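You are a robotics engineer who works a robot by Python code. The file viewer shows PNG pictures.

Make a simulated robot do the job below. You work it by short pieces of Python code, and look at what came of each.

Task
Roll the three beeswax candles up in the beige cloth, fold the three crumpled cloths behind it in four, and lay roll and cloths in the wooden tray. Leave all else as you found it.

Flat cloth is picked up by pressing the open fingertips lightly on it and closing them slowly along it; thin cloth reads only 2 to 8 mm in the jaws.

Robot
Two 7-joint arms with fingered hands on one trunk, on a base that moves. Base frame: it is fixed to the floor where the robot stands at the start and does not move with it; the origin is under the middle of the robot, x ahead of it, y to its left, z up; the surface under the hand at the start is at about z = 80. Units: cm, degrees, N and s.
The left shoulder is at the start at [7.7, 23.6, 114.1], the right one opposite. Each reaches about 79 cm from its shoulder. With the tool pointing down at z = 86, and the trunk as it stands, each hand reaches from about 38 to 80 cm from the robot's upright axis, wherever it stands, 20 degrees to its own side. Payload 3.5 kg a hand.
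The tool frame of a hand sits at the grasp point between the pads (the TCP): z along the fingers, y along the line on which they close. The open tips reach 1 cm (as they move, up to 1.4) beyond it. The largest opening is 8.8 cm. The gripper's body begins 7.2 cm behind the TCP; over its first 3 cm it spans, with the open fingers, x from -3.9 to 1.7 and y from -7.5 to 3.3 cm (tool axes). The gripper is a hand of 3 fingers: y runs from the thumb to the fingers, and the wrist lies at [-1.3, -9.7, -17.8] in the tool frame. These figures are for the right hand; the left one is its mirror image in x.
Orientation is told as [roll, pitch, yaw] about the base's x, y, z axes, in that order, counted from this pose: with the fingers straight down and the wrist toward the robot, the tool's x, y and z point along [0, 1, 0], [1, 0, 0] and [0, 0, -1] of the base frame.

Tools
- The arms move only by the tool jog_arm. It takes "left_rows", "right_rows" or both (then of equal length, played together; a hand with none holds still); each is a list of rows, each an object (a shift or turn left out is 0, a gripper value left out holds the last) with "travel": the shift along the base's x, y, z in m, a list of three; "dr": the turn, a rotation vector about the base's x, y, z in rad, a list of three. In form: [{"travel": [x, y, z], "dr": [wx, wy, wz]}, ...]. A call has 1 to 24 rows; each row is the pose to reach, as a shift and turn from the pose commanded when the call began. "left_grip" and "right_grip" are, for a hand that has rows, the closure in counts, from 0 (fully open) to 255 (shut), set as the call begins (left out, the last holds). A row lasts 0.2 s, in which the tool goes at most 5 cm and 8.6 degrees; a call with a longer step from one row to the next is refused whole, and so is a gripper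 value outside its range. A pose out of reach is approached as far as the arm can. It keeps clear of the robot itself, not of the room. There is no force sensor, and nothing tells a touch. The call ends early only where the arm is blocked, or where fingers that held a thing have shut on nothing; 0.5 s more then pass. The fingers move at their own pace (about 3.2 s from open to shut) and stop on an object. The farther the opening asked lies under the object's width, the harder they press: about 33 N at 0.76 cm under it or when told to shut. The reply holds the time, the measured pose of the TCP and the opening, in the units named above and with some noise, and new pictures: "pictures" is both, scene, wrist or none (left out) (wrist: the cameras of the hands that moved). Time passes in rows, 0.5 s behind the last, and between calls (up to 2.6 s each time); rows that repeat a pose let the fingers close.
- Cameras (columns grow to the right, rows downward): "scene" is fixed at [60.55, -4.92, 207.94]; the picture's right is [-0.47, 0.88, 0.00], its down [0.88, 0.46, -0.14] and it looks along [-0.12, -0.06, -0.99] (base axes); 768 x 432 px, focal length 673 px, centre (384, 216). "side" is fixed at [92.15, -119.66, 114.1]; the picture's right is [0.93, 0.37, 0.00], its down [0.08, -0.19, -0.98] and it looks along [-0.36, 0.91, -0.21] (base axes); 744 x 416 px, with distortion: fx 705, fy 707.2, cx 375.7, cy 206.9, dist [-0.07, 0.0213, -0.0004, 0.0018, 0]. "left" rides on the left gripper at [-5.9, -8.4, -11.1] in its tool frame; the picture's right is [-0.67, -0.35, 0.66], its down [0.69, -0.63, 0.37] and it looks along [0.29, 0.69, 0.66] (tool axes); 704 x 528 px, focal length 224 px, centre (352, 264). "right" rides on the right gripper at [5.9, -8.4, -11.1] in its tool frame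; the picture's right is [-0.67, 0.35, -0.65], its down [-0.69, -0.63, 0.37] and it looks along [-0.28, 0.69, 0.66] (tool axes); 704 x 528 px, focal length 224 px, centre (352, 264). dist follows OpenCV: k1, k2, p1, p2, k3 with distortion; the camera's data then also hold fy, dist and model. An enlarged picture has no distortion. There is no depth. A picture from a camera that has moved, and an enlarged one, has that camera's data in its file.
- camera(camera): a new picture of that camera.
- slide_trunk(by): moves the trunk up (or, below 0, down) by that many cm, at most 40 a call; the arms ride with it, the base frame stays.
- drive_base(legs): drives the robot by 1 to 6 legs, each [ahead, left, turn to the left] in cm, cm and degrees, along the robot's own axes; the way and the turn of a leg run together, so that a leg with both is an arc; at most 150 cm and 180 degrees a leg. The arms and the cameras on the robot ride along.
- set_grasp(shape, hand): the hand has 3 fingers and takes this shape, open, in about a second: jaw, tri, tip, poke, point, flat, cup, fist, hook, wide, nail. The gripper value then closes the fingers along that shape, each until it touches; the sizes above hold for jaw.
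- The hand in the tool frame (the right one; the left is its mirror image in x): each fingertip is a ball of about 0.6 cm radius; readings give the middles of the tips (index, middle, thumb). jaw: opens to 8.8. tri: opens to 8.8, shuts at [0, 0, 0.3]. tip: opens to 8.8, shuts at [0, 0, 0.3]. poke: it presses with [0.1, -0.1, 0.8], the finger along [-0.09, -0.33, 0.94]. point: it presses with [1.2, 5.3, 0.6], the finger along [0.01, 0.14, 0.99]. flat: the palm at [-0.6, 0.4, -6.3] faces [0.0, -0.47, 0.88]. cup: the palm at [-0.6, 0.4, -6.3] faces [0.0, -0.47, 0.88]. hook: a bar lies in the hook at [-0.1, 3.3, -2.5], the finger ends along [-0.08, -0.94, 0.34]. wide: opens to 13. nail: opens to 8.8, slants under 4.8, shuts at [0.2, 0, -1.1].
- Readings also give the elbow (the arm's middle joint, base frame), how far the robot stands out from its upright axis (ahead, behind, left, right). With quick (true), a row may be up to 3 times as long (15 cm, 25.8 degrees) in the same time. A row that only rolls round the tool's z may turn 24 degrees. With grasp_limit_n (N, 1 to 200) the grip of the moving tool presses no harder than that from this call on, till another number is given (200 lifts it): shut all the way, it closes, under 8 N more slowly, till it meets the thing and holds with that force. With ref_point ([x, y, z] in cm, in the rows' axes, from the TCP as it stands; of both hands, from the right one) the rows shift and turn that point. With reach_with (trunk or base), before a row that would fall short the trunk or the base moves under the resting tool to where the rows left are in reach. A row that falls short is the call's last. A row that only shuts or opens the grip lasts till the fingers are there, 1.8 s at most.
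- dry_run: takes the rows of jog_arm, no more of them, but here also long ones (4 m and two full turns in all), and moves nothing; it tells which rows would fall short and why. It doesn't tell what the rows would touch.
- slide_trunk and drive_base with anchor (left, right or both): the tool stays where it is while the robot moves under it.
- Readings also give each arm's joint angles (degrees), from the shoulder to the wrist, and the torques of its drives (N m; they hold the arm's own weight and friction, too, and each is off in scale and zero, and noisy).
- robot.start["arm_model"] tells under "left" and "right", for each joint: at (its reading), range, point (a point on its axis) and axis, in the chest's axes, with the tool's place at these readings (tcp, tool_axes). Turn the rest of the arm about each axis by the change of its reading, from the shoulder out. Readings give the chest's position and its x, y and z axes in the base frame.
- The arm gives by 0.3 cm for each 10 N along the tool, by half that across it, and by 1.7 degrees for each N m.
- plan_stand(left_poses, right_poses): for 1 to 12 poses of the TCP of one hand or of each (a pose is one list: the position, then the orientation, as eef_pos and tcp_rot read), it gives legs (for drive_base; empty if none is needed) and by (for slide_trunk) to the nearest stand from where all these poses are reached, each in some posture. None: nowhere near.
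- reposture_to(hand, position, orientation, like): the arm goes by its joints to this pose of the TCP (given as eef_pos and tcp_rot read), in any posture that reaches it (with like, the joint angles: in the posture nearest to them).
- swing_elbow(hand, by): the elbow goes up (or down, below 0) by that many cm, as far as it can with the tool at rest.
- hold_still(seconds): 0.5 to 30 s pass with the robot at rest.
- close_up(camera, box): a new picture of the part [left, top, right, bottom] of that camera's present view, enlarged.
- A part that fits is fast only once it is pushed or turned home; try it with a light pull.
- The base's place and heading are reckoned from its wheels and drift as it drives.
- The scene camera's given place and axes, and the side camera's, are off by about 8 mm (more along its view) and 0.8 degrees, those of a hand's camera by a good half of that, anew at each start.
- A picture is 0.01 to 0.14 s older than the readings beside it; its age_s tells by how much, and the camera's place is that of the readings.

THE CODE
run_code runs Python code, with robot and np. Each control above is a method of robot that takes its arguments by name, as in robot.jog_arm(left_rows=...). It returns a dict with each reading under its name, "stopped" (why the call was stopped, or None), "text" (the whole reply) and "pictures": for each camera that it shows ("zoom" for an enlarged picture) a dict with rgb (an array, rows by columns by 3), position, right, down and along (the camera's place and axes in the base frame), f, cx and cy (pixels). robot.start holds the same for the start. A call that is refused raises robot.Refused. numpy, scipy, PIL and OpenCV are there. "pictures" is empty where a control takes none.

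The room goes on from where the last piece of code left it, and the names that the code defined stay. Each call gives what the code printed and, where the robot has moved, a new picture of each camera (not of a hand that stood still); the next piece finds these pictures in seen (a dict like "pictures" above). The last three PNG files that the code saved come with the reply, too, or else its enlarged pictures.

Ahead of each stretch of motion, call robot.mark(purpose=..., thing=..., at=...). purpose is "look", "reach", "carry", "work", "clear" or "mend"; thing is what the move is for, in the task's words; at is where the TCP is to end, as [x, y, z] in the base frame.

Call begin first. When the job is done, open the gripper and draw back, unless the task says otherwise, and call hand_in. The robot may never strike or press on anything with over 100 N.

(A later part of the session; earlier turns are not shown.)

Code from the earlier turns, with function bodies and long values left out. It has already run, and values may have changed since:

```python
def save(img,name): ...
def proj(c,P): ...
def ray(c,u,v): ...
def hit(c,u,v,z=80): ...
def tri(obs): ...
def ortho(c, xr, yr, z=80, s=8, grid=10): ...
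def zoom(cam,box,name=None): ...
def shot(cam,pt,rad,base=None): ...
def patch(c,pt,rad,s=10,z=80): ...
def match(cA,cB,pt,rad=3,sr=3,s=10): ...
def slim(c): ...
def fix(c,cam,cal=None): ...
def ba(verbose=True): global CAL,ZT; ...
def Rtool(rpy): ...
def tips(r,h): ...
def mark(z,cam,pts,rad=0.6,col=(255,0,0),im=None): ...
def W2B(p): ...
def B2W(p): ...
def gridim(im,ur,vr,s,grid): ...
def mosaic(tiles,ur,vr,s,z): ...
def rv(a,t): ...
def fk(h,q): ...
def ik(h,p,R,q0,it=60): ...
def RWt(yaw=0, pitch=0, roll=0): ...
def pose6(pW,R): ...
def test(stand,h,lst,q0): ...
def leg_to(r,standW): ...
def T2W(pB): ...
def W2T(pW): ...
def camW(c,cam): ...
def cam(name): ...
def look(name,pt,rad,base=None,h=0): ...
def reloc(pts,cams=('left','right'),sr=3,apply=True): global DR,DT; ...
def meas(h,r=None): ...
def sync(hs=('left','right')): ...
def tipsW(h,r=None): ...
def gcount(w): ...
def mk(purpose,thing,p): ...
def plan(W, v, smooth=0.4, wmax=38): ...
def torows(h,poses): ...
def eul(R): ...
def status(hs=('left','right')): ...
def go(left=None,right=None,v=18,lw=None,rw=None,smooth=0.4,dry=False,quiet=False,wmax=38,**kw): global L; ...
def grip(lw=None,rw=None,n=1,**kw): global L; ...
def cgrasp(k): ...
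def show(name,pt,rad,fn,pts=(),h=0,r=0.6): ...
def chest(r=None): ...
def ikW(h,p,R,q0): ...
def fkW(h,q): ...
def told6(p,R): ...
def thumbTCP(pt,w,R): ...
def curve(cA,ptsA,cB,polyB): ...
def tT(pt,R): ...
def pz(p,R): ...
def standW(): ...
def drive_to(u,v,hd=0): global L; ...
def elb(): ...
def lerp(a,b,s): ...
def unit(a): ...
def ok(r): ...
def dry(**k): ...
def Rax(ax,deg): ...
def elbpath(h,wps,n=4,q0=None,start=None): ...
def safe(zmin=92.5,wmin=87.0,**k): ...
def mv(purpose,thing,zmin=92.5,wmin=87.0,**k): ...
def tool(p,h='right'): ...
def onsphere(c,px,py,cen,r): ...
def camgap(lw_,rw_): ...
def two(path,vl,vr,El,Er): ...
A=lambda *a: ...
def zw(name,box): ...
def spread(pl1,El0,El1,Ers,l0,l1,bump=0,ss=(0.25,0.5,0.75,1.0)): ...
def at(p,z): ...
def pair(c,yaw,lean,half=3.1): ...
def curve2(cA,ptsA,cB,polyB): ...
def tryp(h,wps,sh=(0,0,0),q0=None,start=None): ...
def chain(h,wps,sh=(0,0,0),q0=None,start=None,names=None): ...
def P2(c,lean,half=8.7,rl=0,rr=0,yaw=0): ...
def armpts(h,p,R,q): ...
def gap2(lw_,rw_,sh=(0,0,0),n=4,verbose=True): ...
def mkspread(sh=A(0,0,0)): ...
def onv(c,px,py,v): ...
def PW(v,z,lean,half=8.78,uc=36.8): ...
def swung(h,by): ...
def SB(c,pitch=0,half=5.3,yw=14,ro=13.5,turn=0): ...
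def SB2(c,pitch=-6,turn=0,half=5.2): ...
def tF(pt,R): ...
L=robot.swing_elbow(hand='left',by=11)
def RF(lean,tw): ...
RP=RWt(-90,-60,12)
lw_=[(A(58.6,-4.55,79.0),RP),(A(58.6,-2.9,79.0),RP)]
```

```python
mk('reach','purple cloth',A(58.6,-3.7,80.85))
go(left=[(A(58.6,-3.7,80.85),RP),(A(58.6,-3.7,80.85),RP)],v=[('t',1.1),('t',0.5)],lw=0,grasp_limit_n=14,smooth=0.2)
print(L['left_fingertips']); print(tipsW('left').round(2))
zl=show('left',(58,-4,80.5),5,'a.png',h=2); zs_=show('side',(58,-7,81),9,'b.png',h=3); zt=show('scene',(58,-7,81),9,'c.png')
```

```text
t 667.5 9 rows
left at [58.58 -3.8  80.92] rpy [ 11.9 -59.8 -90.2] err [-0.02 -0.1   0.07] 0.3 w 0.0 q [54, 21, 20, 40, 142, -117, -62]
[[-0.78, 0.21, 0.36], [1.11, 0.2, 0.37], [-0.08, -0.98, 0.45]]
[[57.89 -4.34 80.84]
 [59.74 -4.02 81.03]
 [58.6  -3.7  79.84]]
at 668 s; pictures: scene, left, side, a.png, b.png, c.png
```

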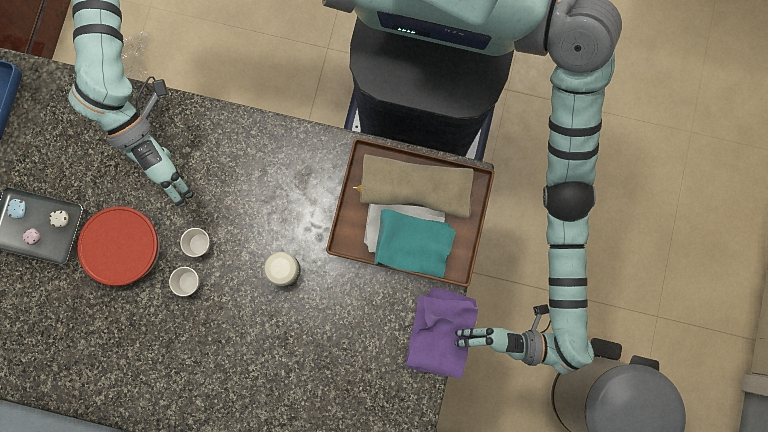

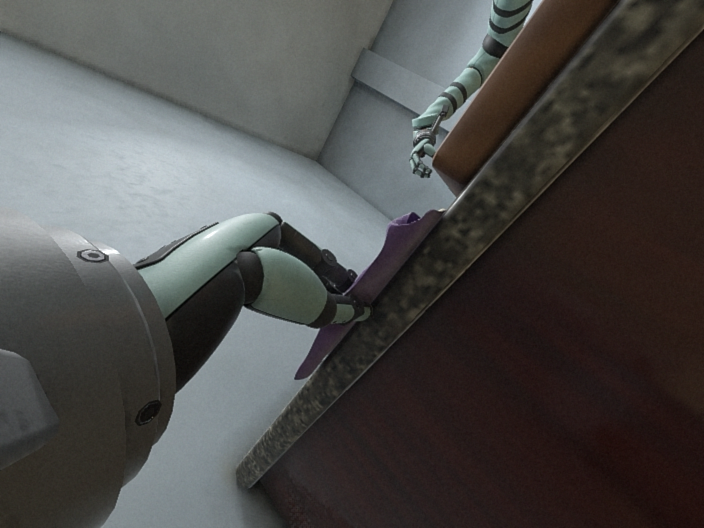

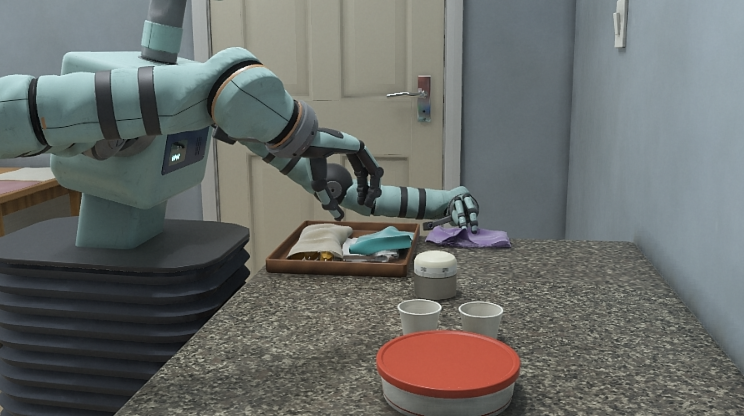

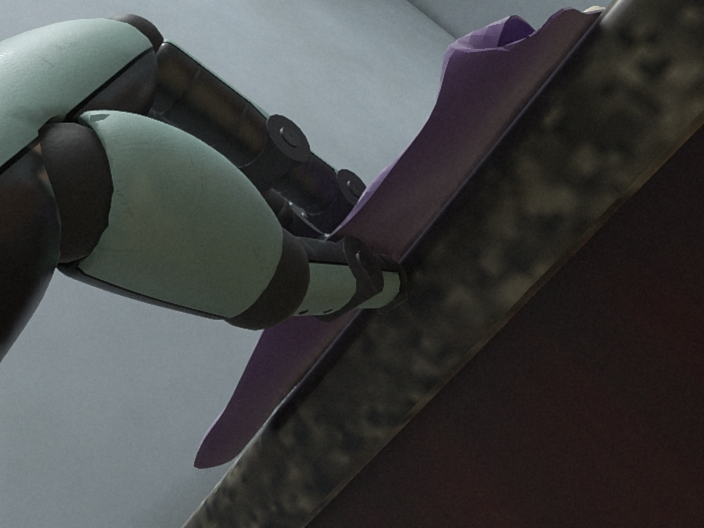

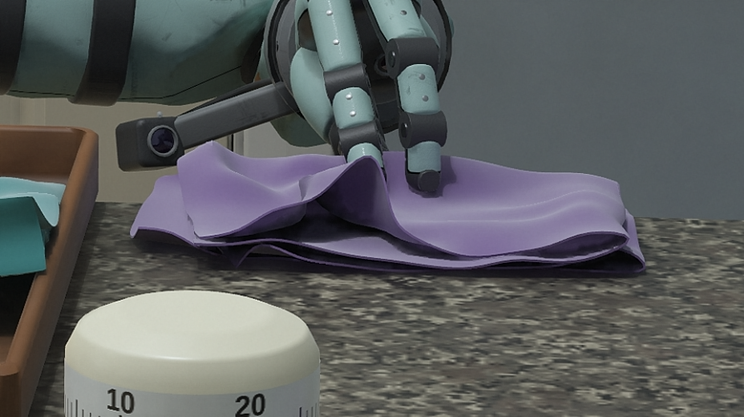

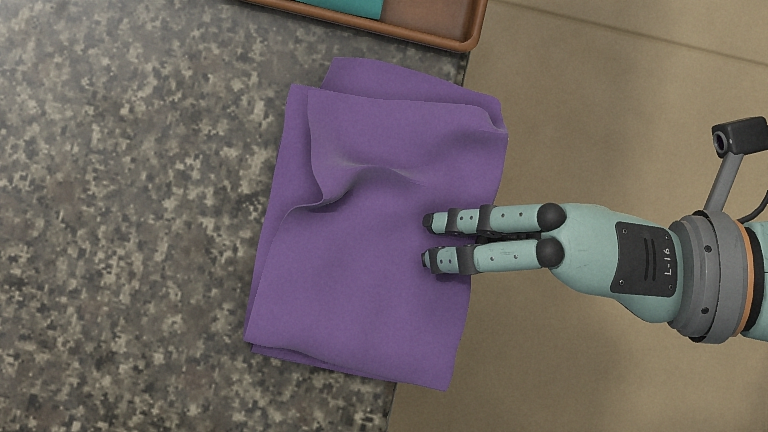

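```python
lw_=[(A(58.6,-3.7,83),RP),(A(58.3,-6,89),RWt(-88,-50,12)),(A(56,-9,96),RWt(-70,-42,10))]
if mv('carry','purple cloth',left=lw_,v=[4,7,9],zmin=84,wmin=76):
    print(L['left_fingertips'])
    zl=show('left',(56,-12,91),8,'a.png',h=5); zs_=show('side',(56,-11,91),10,'b.png',h=6); zt=show('scene',(56,-11,91),9,'c.png')
    for bu in (0,-9):
        print(bu); chain('left',[(A(48,-14,96),RWt(-35,-42,6)),(A(43,-17.5,94),RWt(0,-45,10)),(A(40,-17.5,85.5),RWt(0,-52,10))],(bu,0,0))
```

```text
left lowest elbow [25. 10. 85.] wrist [56. 16. 82.] ikerr 0.0 q [46, 22, 10, 101, 102, -87, -19]
dry OK
t 671.4 14 rows
left at [56.08 -9.05 95.9 ] rpy [ 10.2 -42.2 -70.4] err [ 0.08 -0.05 -0.1 ] 0.4 w 0.0 q [46, 22, 10, 101, 103, -86, -20]
elbows [25. 11. 85.] [  7. -76. 109.]
[[-0.58, 0.18, 0.3], [1.11, 0.2, 0.37], [-0.08, -0.98, 0.45]]
0
l 0 [ 48. -14.  96.] err 0.0 q [31, 3, -5, 137, 44, -88, 17] elb [17.  2. 79.] wr [ 32.  -4. 103.]
l 1 [ 43. -18.  94.] err 0.0 q [16, -16, -41, 132, -38, -82, 40] elb [ 8. -8. 78.] wr [ 24. -19. 100.]
l 2 [ 40. -18.  86.] err 0.0 q [5, -1, -50, 126, -58, -71, 67] elb [ 2. -0. 77.] wr [ 20. -19.  89.]
-9
l 0 [ 48. -14.  96.] err 0.0 q [42, 3, 1, 118, 45, -79, 8] elb [14.  1. 81.] wr [ 32.  -4. 103.]
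l 1 [ 43. -18.  94.] err 0.0 q [28, -21, -23, 119, -34, -72, 35] elb [  4. -11.  80.] wr [ 24. -19. 100.]
l 2 [ 40. -18.  86.] err 0.0 q [13, -10, -33, 115, -55, -57, 57] elb [-2. -5. 77.] wr [ 20. -19.  89.]
at 673 s; pictures: scene, left, side, a.png, b.png, c.png
```

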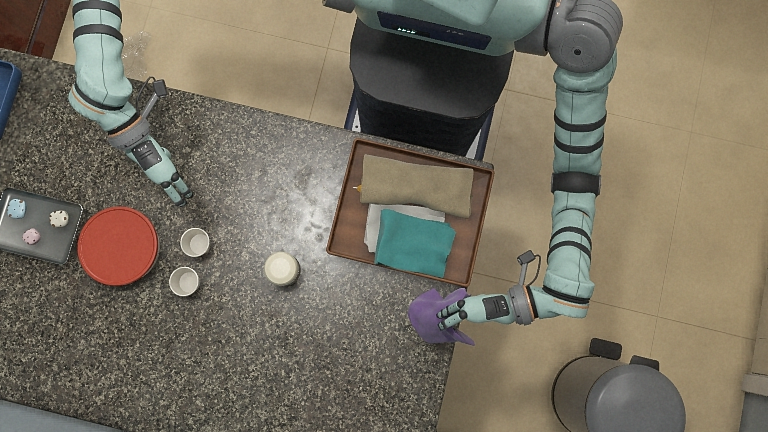

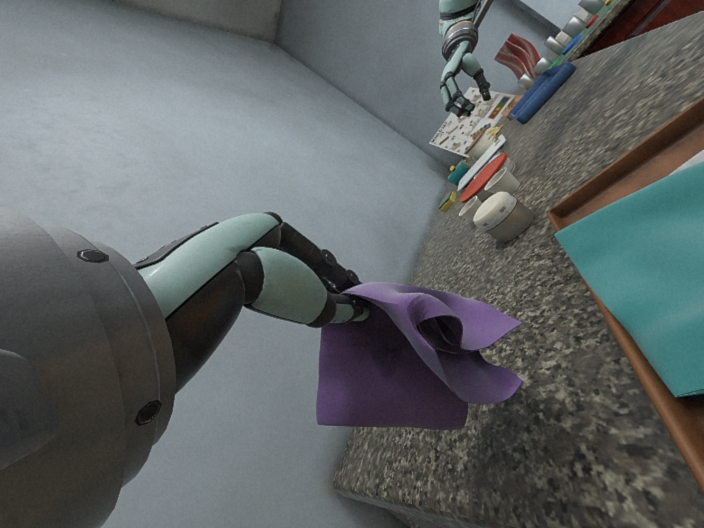

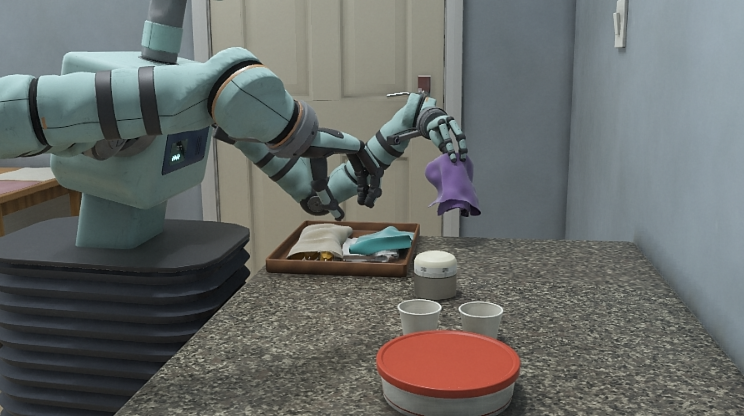

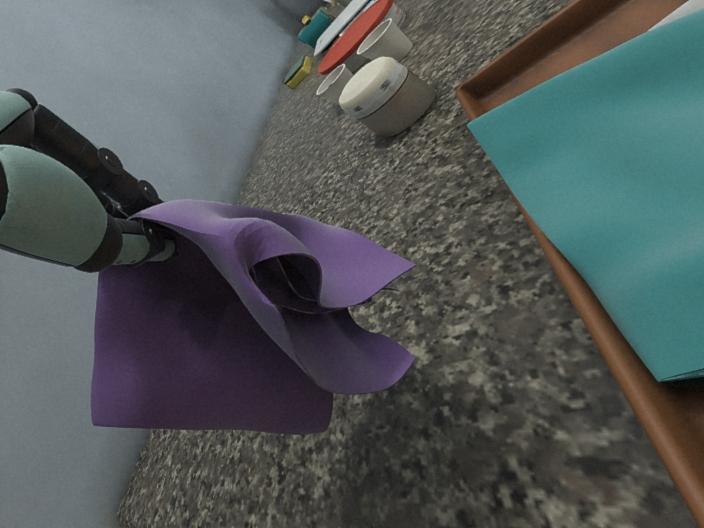

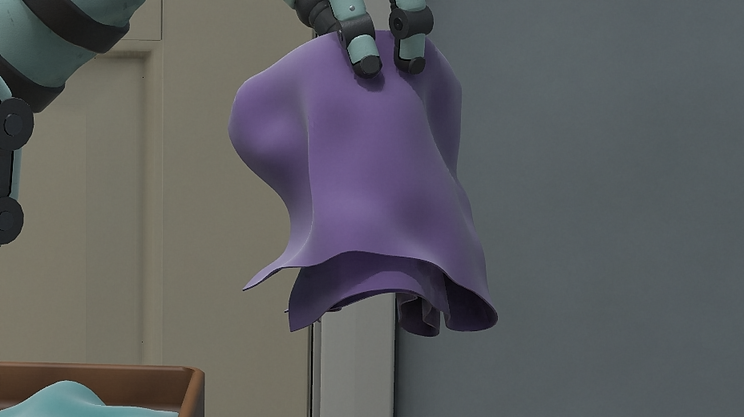

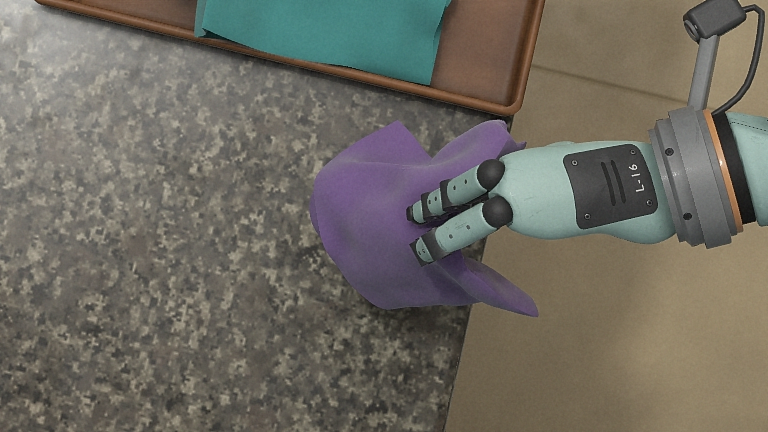

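```python
mk('carry','purple cloth',A(41,-17.7,97.5))
L=robot.swing_elbow(hand='left',by=20); sync(); elb()
lw_=[(A(49,-13,97.5),RWt(-38,-18,8)),(A(41,-17.7,97.5),RWt(-3,10,8))]
chain('left',lw_)
if mv('carry','purple cloth',left=lw_,v=11):
    zl=show('left',(42,-18,92),9,'a.png',h=5); zs_=show('side',(42,-18,90),10,'b.png',h=8); zt=show('scene',(42,-18,90),11,'c.png')
```

```text
elbows [ 25.  26. 104.] [  7. -76. 109.]
l 0 [ 49. -13.  98.] err 9.4 q [163, 47, -145, 130, 162, 31, -39] elb [ 23.   7. 135.] wr [ 35.  -9. 113.]
l 1 [ 41. -18.  98.] err 15.1 q [167, 31, -136, 118, 126, -44, 94] elb [ 21.  -2. 136.] wr [ 34. -19. 117.]
left lowest elbow [ 25.  26. 112.] wrist [ 44.   5. 105.] ikerr 15.1 q [168, 31, -137, 118, 127, -43, 93]
dry OK
t 678.6 14 rows
left at [ 40.96 -17.75  97.47] rpy [ 7.8 10.1 -2.9] err [-0.04 -0.05 -0.03] 0.3 w 0.0 q [117, 48, -78, 120, 119, -112, 128]
elbows [ 34.  10. 119.] [  7. -76. 109.]
at 679 s; pictures: scene, left, side, a.png, b.png, c.png
```

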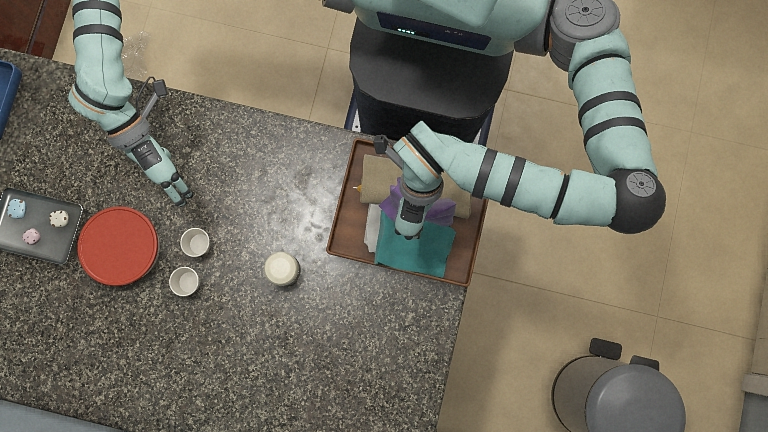

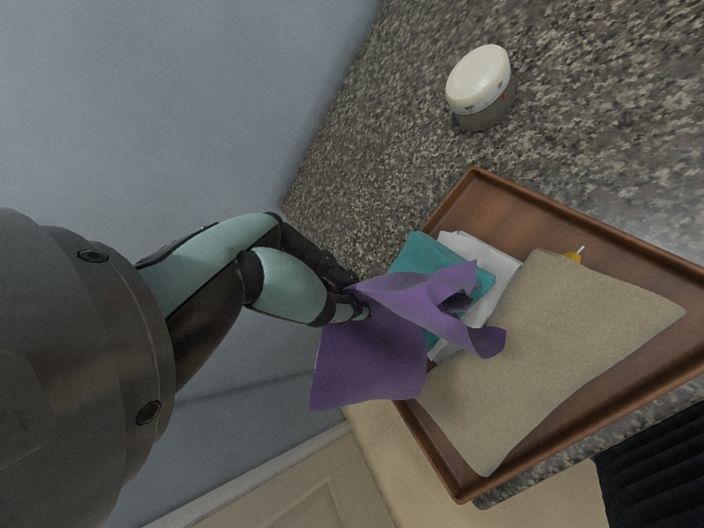

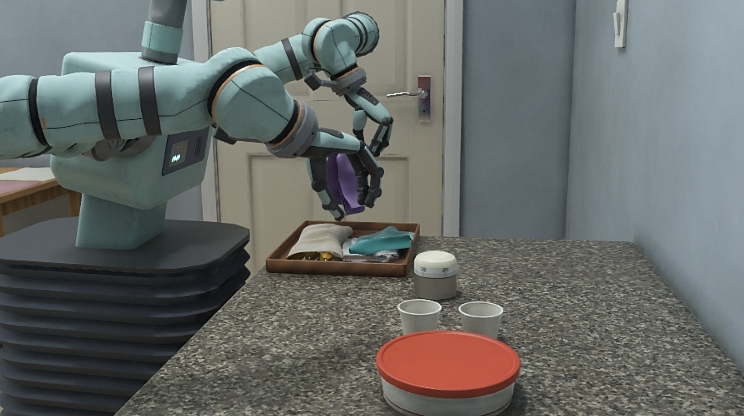

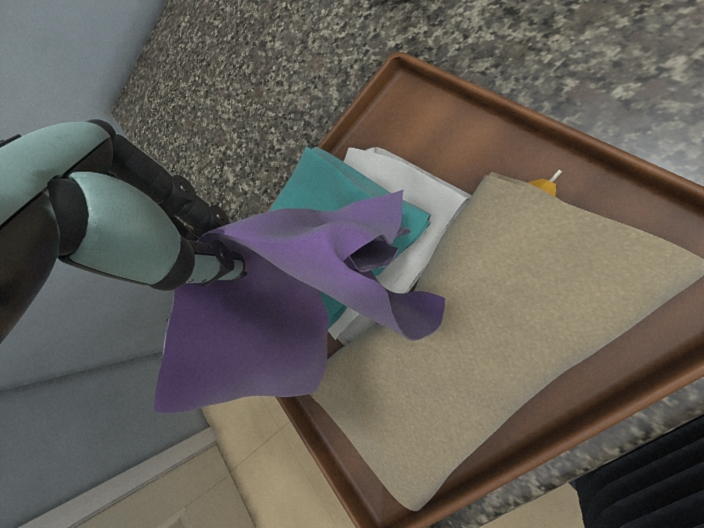

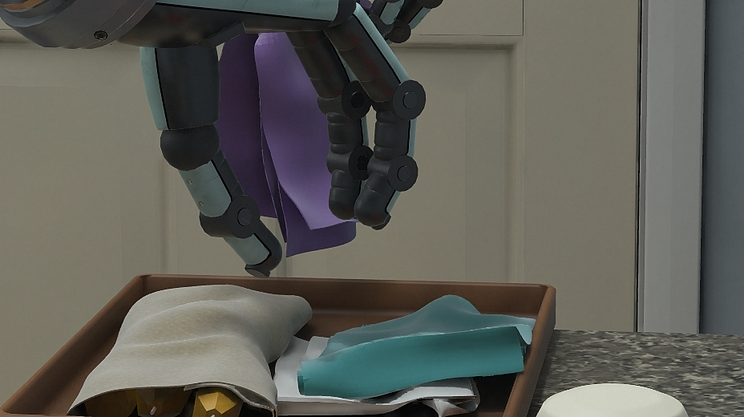

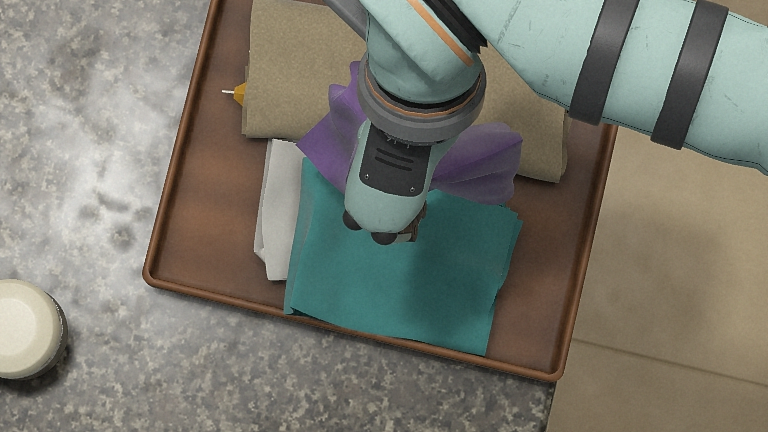

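```python
zr=show('right',(40,-18,91),9,'a.png',h=7)
path=[(38.2,93.2,12),(38.7,91.5,15),(41.2,90.5,24),(43.7,88.6,35),(45.3,86.3,45)]
lw_=[(A(u,-17.7,z),RWt(0,p,11)) for u,z,p in path]
chain('left',lw_); print(dry(left=lw_))
```

```text
l 0 [ 38. -18.  93.] err 0.0 q [117, 44, -83, 123, 118, -113, 136] elb [ 35.   8. 118.] wr [ 32. -20. 113.]
l 1 [ 39. -18.  92.] err 0.0 q [113, 43, -83, 121, 117, -112, 133] elb [ 36.   8. 116.] wr [ 34. -20. 111.]
l 2 [ 41. -18.  90.] err 0.0 q [109, 42, -81, 110, 122, -111, 121] elb [ 36.   9. 114.] wr [ 40. -20. 111.]
l 3 [ 44. -18.  89.] err 0.0 q [104, 39, -80, 95, 128, -113, 108] elb [ 37.   7. 111.] wr [ 46. -20. 109.]
l 4 [ 45. -18.  86.] err 0.0 q [101, 34, -80, 81, 135, -116, 99] elb [ 38.   5. 109.] wr [ 51. -20. 106.]
OK
at 679 s; pictures: scene, side, a.png
```

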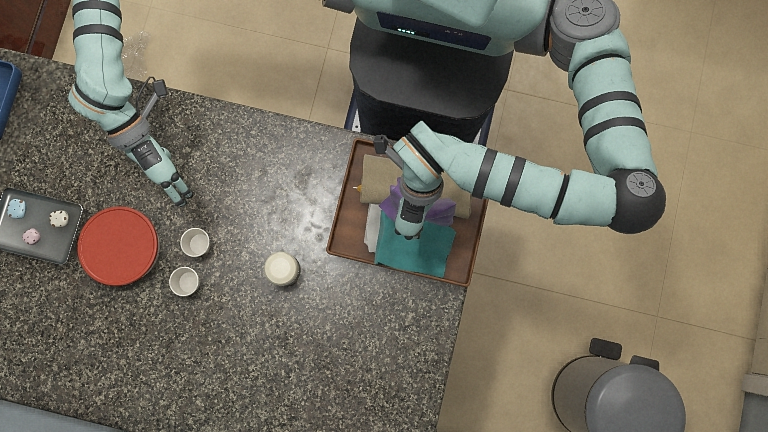

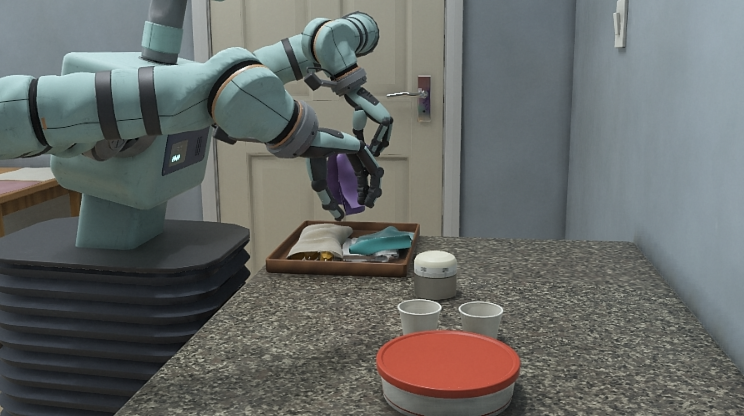

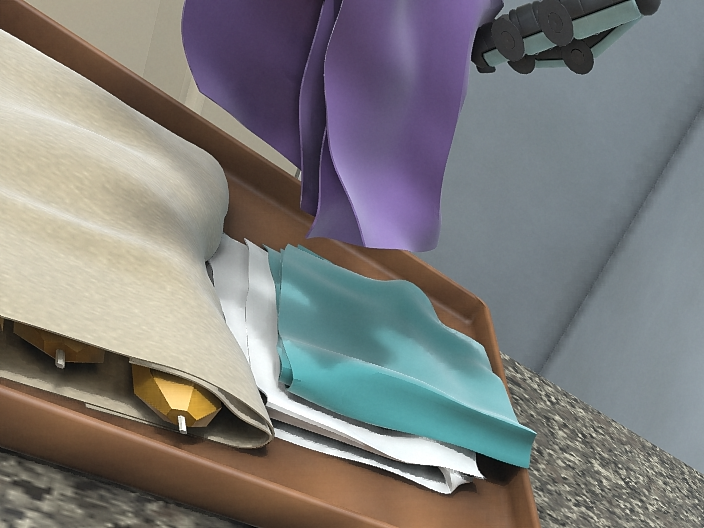

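```python
print(onv(zs_,287,256,-21).round(1),onv(zs_,355,238,-18).round(1),onv(zs_,310,229,-24).round(1))
path=[(38.2,94.2,12),(38.8,92.3,15),(41.3,91.0,24),(43.7,88.8,35),(45.2,86.3,45)]
lw_=[(A(u,-17.7,z),RWt(0,p,11)) for u,z,p in path]
if mv('carry','purple cloth',left=lw_,v=[8,4,5,6,5],wmax=28):
    zr=show('right',(42,-18,85),8,'a.png',h=4); zl=show('left',(41,-18,84),9,'b.png',h=2); zt=show('scene',(42,-18,84),11,'c.png')
```

```text
[ 37.5 -21.   87.4] [ 40.3 -18.   87.7] [ 39.1 -24.   89.4]
left lowest elbow [ 38.   5. 109.] wrist [ 51. -20. 106.] ikerr 0.0 q [101, 34, -80, 81, 135, -116, 99]
dry OK
t 682.9 16 rows
left at [ 45.21 -17.71  86.29] rpy [11.2 45.4  0.5] err [ 0.01 -0.01 -0.01] 0.6 w 0.0 q [102, 34, -81, 82, 136, -115, 100]
elbows [ 37.   6. 109.] [  7. -76. 109.]
at 683 s; pictures: scene, left, side, a.png, b.png, c.png
```

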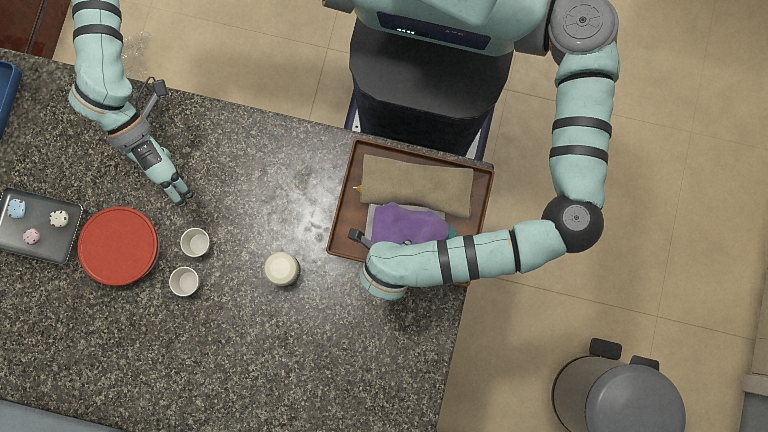

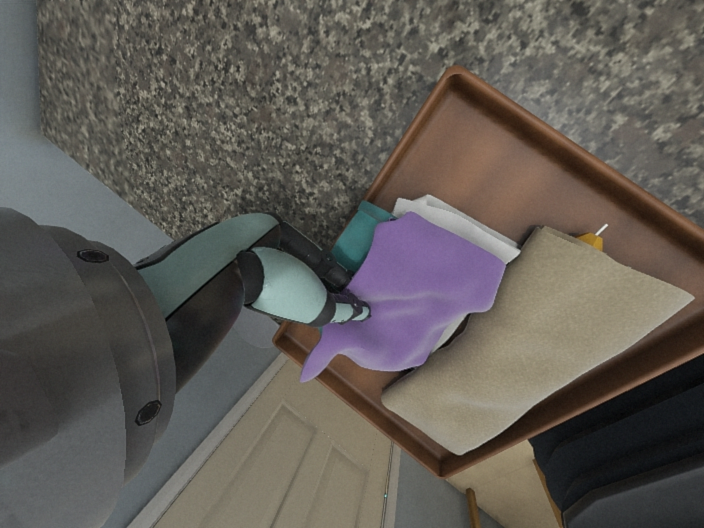

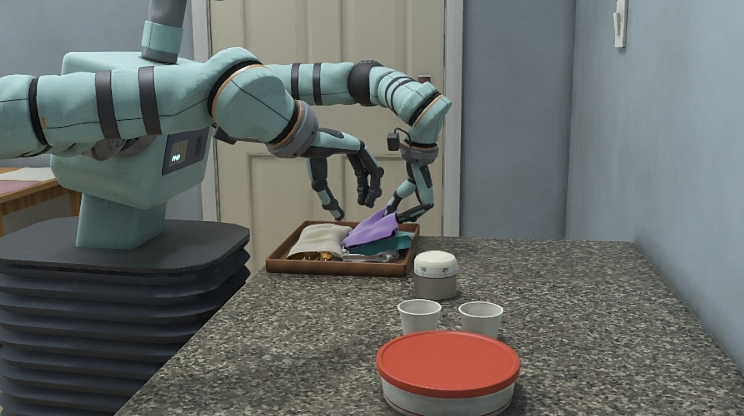

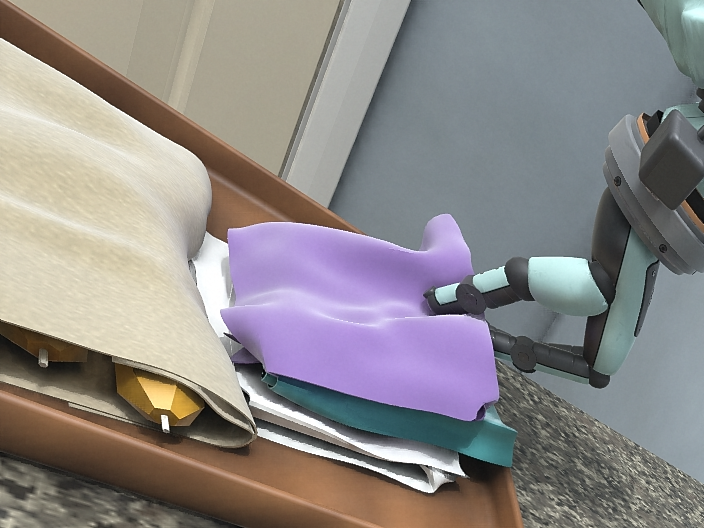

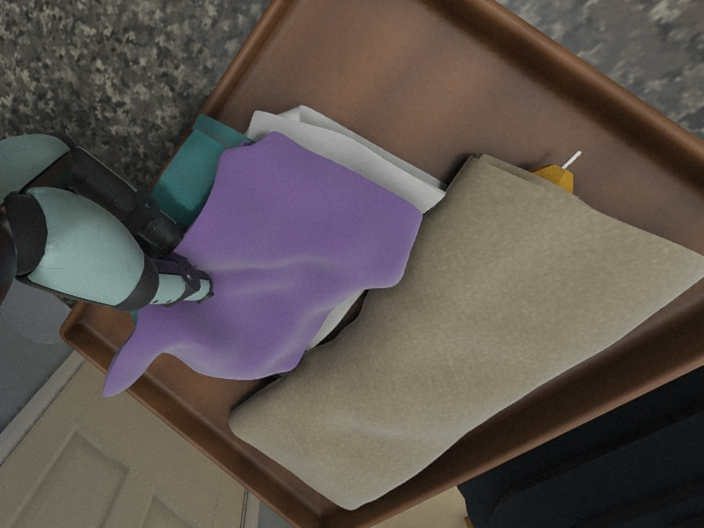

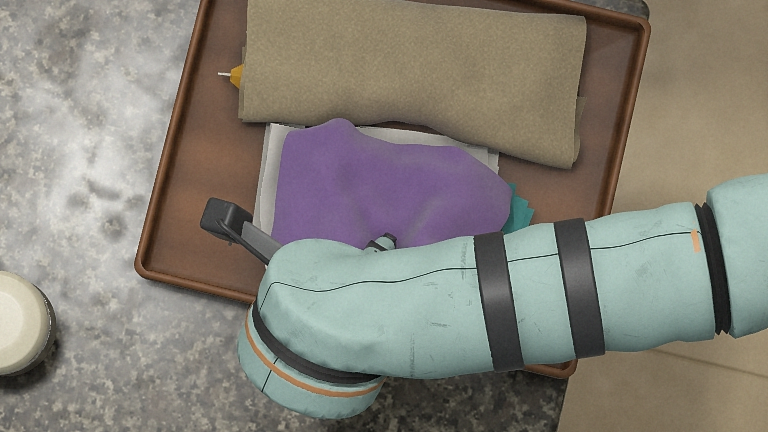

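```python
zr=show('right',(38.5,-20,83),3.5,'a.png',h=2); zl=show('left',(38.5,-14,83),5,'b.png',h=1); zt=show('scene',(40,-17,83.5),7,'c.png')
```

```text
at 683 s; pictures: a.png, b.png, c.png
```

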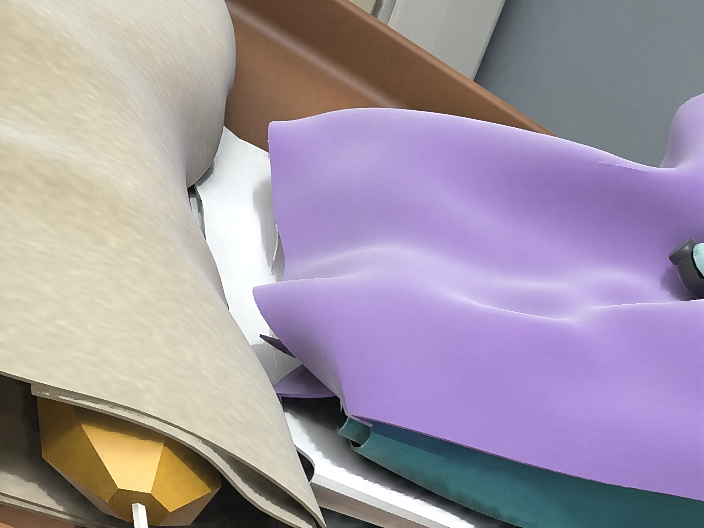

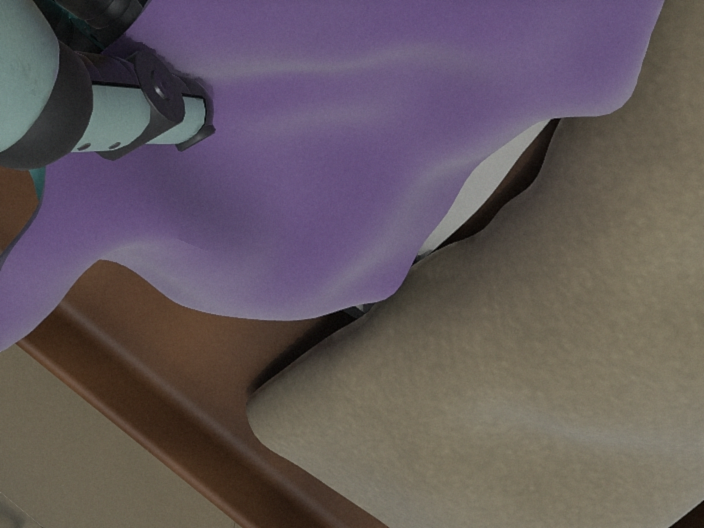

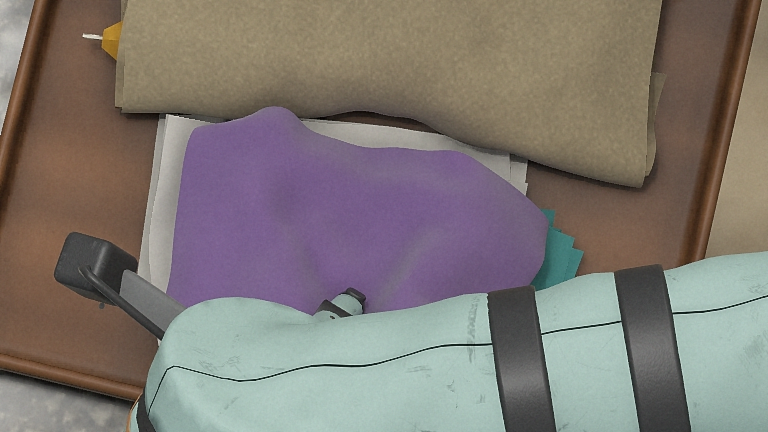

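```python
path=[(45.5,90,38),(42,96,20),(35.5,98,14)]
lw_=[(A(u,-17.7,z),RWt(0,p,11)) for u,z,p in path]
chain('left',lw_)
if mv('mend','purple cloth: free its hem',left=lw_,v=9):
    zr=show('right',(35,-18,90),8,'a.png',h=6); zl=show('left',(35,-18,90),9,'b.png',h=4); zs_=show('side',(35,-18,89),8,'c.png',h=6)
```

```text
l 0 [ 46. -18.  90.] err 0.0 q [106, 37, -80, 87, 133, -115, 103] elb [ 37.   6. 112.] wr [ 49. -20. 110.]
l 1 [ 42. -18.  96.] err 0.0 q [116, 45, -80, 109, 127, -113, 121] elb [ 35.   9. 118.] wr [ 39. -20. 116.]
l 2 [ 36. -18.  98.] err 0.0 q [125, 46, -82, 125, 129, -112, 136] elb [ 34.   8. 122.] wr [ 30. -20. 118.]
left lowest elbow [ 38.   6. 110.] wrist [ 50. -20. 107.] ikerr 0.0 q [125, 47, -82, 125, 129, -112, 136]
dry OK
t 685.7 12 rows
left at [ 35.5  -17.75  98.01] rpy [11.1 14.4  0.1] err [-0.   -0.05  0.01] 0.4 w 0.0 q [125, 47, -81, 125, 130, -113, 136]
elbows [ 34.   8. 122.] [  7. -76. 109.]
at 687 s; pictures: scene, left, side, a.png, b.png, c.png
```

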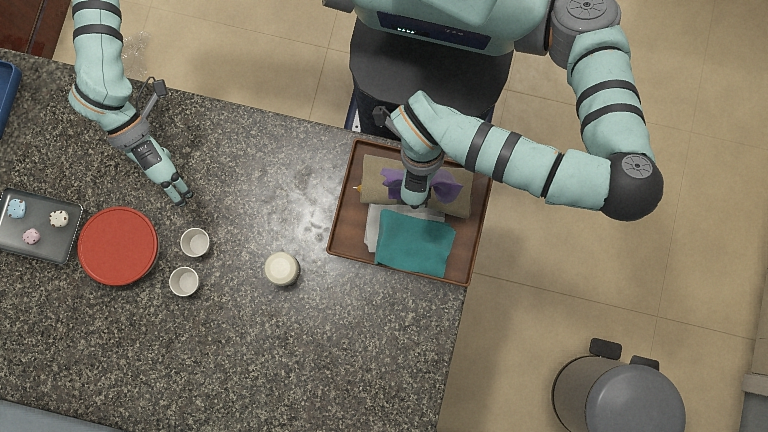

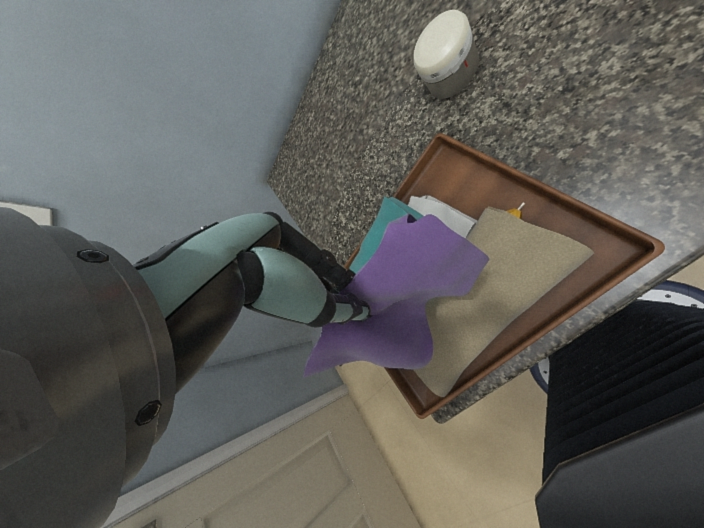

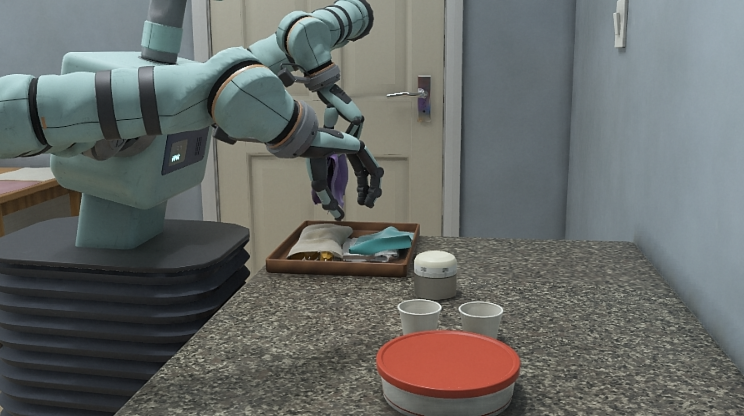

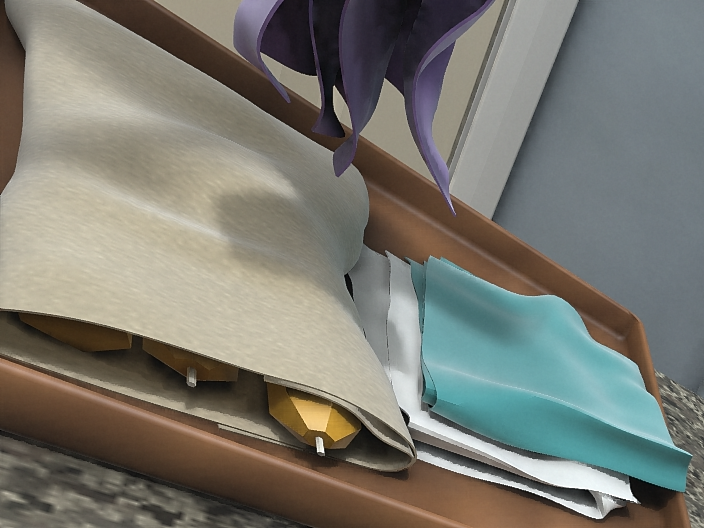

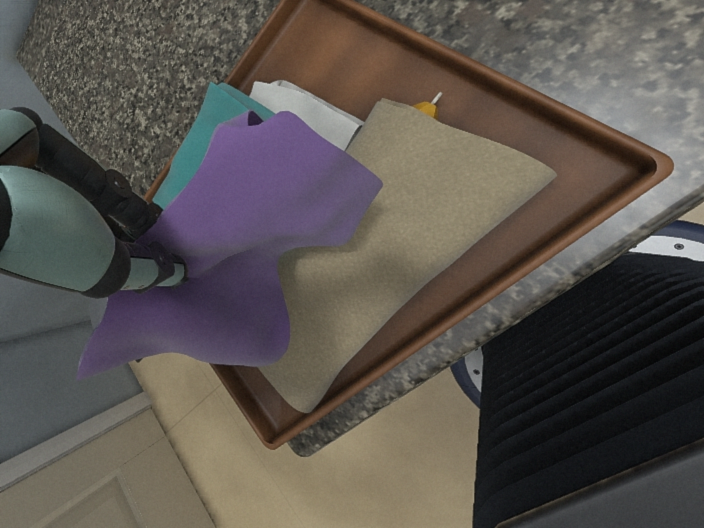

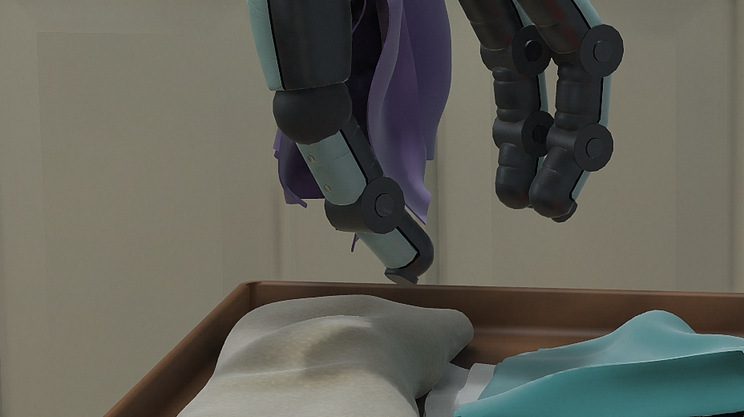

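```python
cR=cam('right'); zr=zw('right',[130,0,330,150]); save(zr['rgb'],'a.png')
zt=show('scene',(34,-18,92),9,'b.png')
zl=zw('left',[280,190,520,390]); save(zl['rgb'],'c.png')
```

```text
at 689 s; pictures: a.png, b.png, c.png
```

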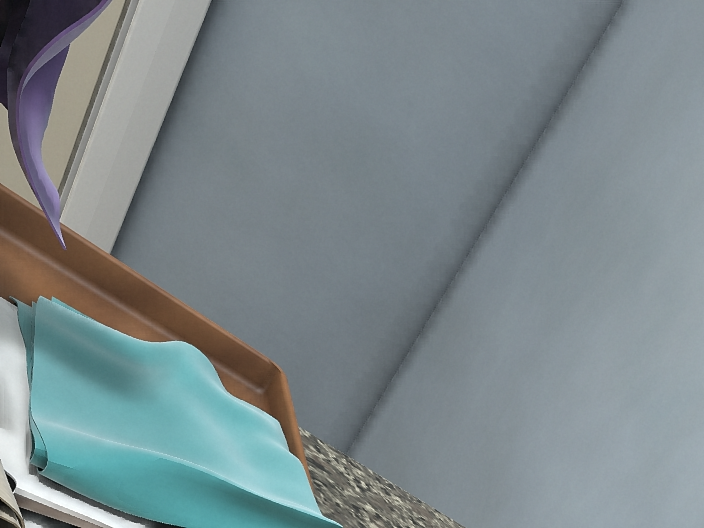

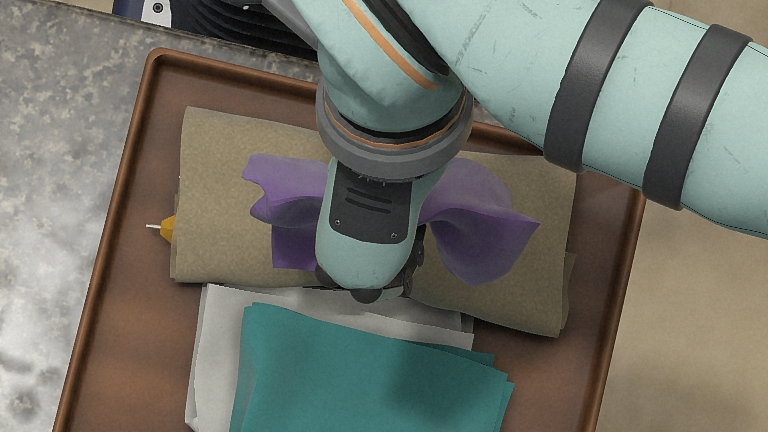

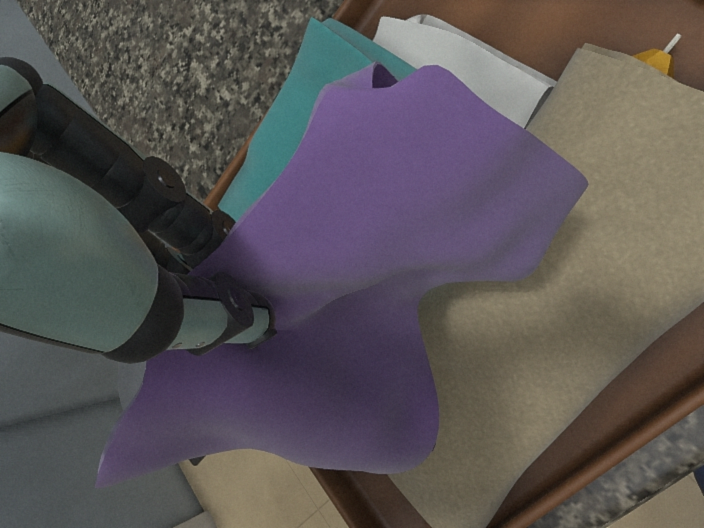

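```python
path=[(29.5,97.0,18),(30.2,94.3,20),(33.5,93.0,24),(39.3,92.3,30),(42.7,90.5,37),(44.8,88.2,44),(45.7,86.4,48)]
lw_=[(A(u,-17.7,z),RWt(0,p,11)) for u,z,p in path]
chain('left',lw_)
if mv('mend','purple cloth: lay it on the stack',left=lw_,v=[9,5,6,7,7,6,5],wmax=28):
    zr=show('right',(41,-18,85),7,'a.png',h=4); zl=show('left',(41,-18,84),9,'b.png',h=2); zt=show('scene',(41,-18,84),9,'c.png')
```

```text
l 0 [ 30. -18.  97.] err 0.0 q [127, 45, -81, 132, 134, -110, 144] elb [ 33.   7. 123.] wr [ 26. -20. 117.]
l 1 [ 30. -18.  94.] err 0.0 q [122, 43, -82, 131, 130, -109, 143] elb [ 35.   7. 121.] wr [ 27. -20. 114.]
l 2 [ 34. -18.  93.] err 0.0 q [116, 44, -82, 124, 129, -110, 134] elb [ 35.   8. 118.] wr [ 32. -20. 113.]
l 3 [ 39. -18.  92.] err 0.0 q [111, 43, -80, 109, 130, -112, 119] elb [ 36.   9. 115.] wr [ 40. -20. 112.]
l 4 [ 43. -18.  90.] err 0.0 q [107, 40, -80, 96, 133, -114, 109] elb [ 37.   7. 113.] wr [ 46. -20. 110.]
l 5 [ 45. -18.  88.] err 0.0 q [103, 35, -80, 83, 137, -116, 101] elb [ 37.   6. 110.] wr [ 50. -20. 108.]
l 6 [ 46. -18.  86.] err 0.0 q [101, 32, -80, 76, 138, -118, 97] elb [ 38.   5. 109.] wr [ 52. -20. 105.]
left lowest elbow [ 38.   5. 109.] wrist [ 52. -20. 105.] ikerr 0.0 q [101, 32, -80, 76, 138, -118, 97]
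dry OK
t 694.0 23 rows
left at [ 45.69 -17.74  86.37] rpy [11.  48.4  0.1] err [-0.01 -0.04 -0.03] 0.4 w 0.0 q [102, 33, -81, 77, 139, -117, 97]
elbows [ 38.   5. 109.] [  7. -76. 109.]
at 694 s; pictures: scene, left, side, a.png, b.png, c.png
```

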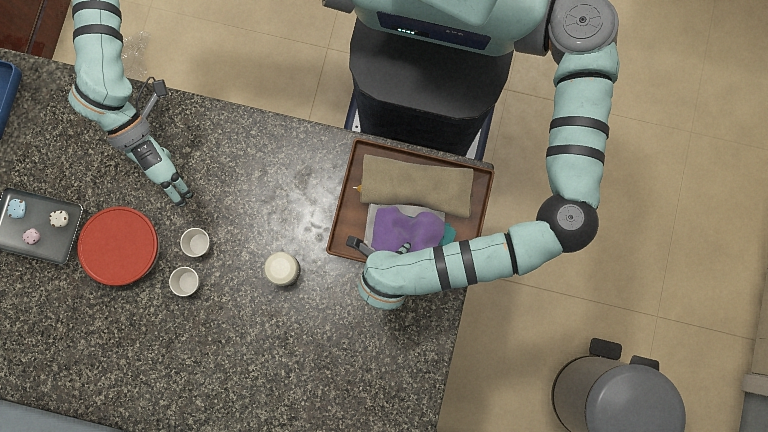

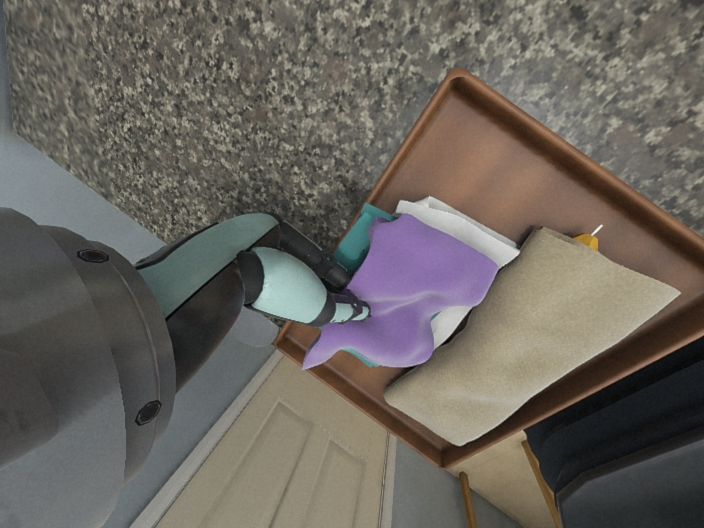

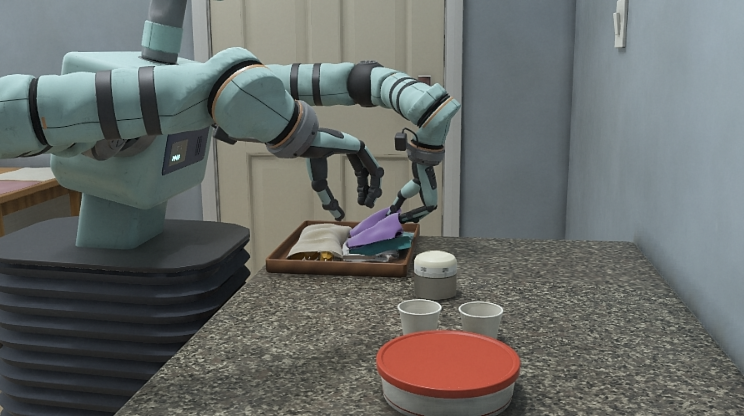

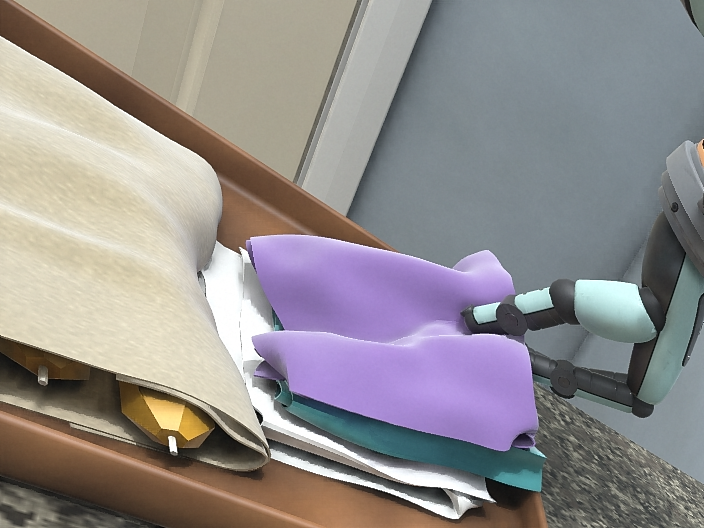

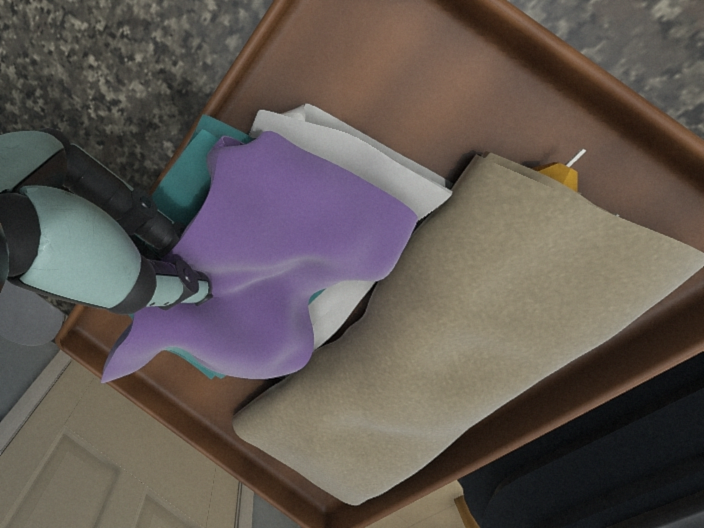

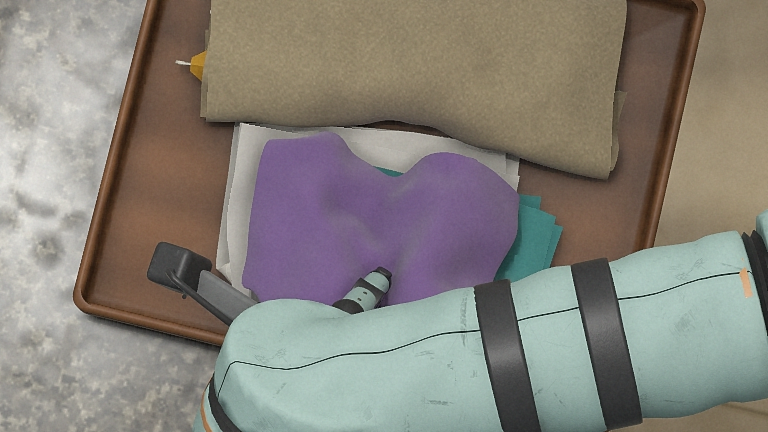

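```python
status()
show('scene',A(40,-18,84),17,'a.png')
c=cam('right'); 
from PIL import Image
Image.fromarray(c['rgb']).resize((1408,1056)).save('b.png')
c=cam('left'); Image.fromarray(c['rgb']).resize((1408,1056)).save('c.png')
```

```text
left at [ 45.69 -17.74  86.37] rpy [11.  48.4  0.1] err [-0.01 -0.04 -0.03] 0.4 w 0.0 q [102, 33, -81, 77, 139, -117, 97]
right at [ 44.96 -57.21  96.98] rpy [ -0.  -18.   44.8] err [ 0.01 -0.05 -0.03] 0.1 w 2.6 q [-6, 94, 26, 111, 137, -52, -21]
at 694 s; pictures: a.png, b.png, c.png
```

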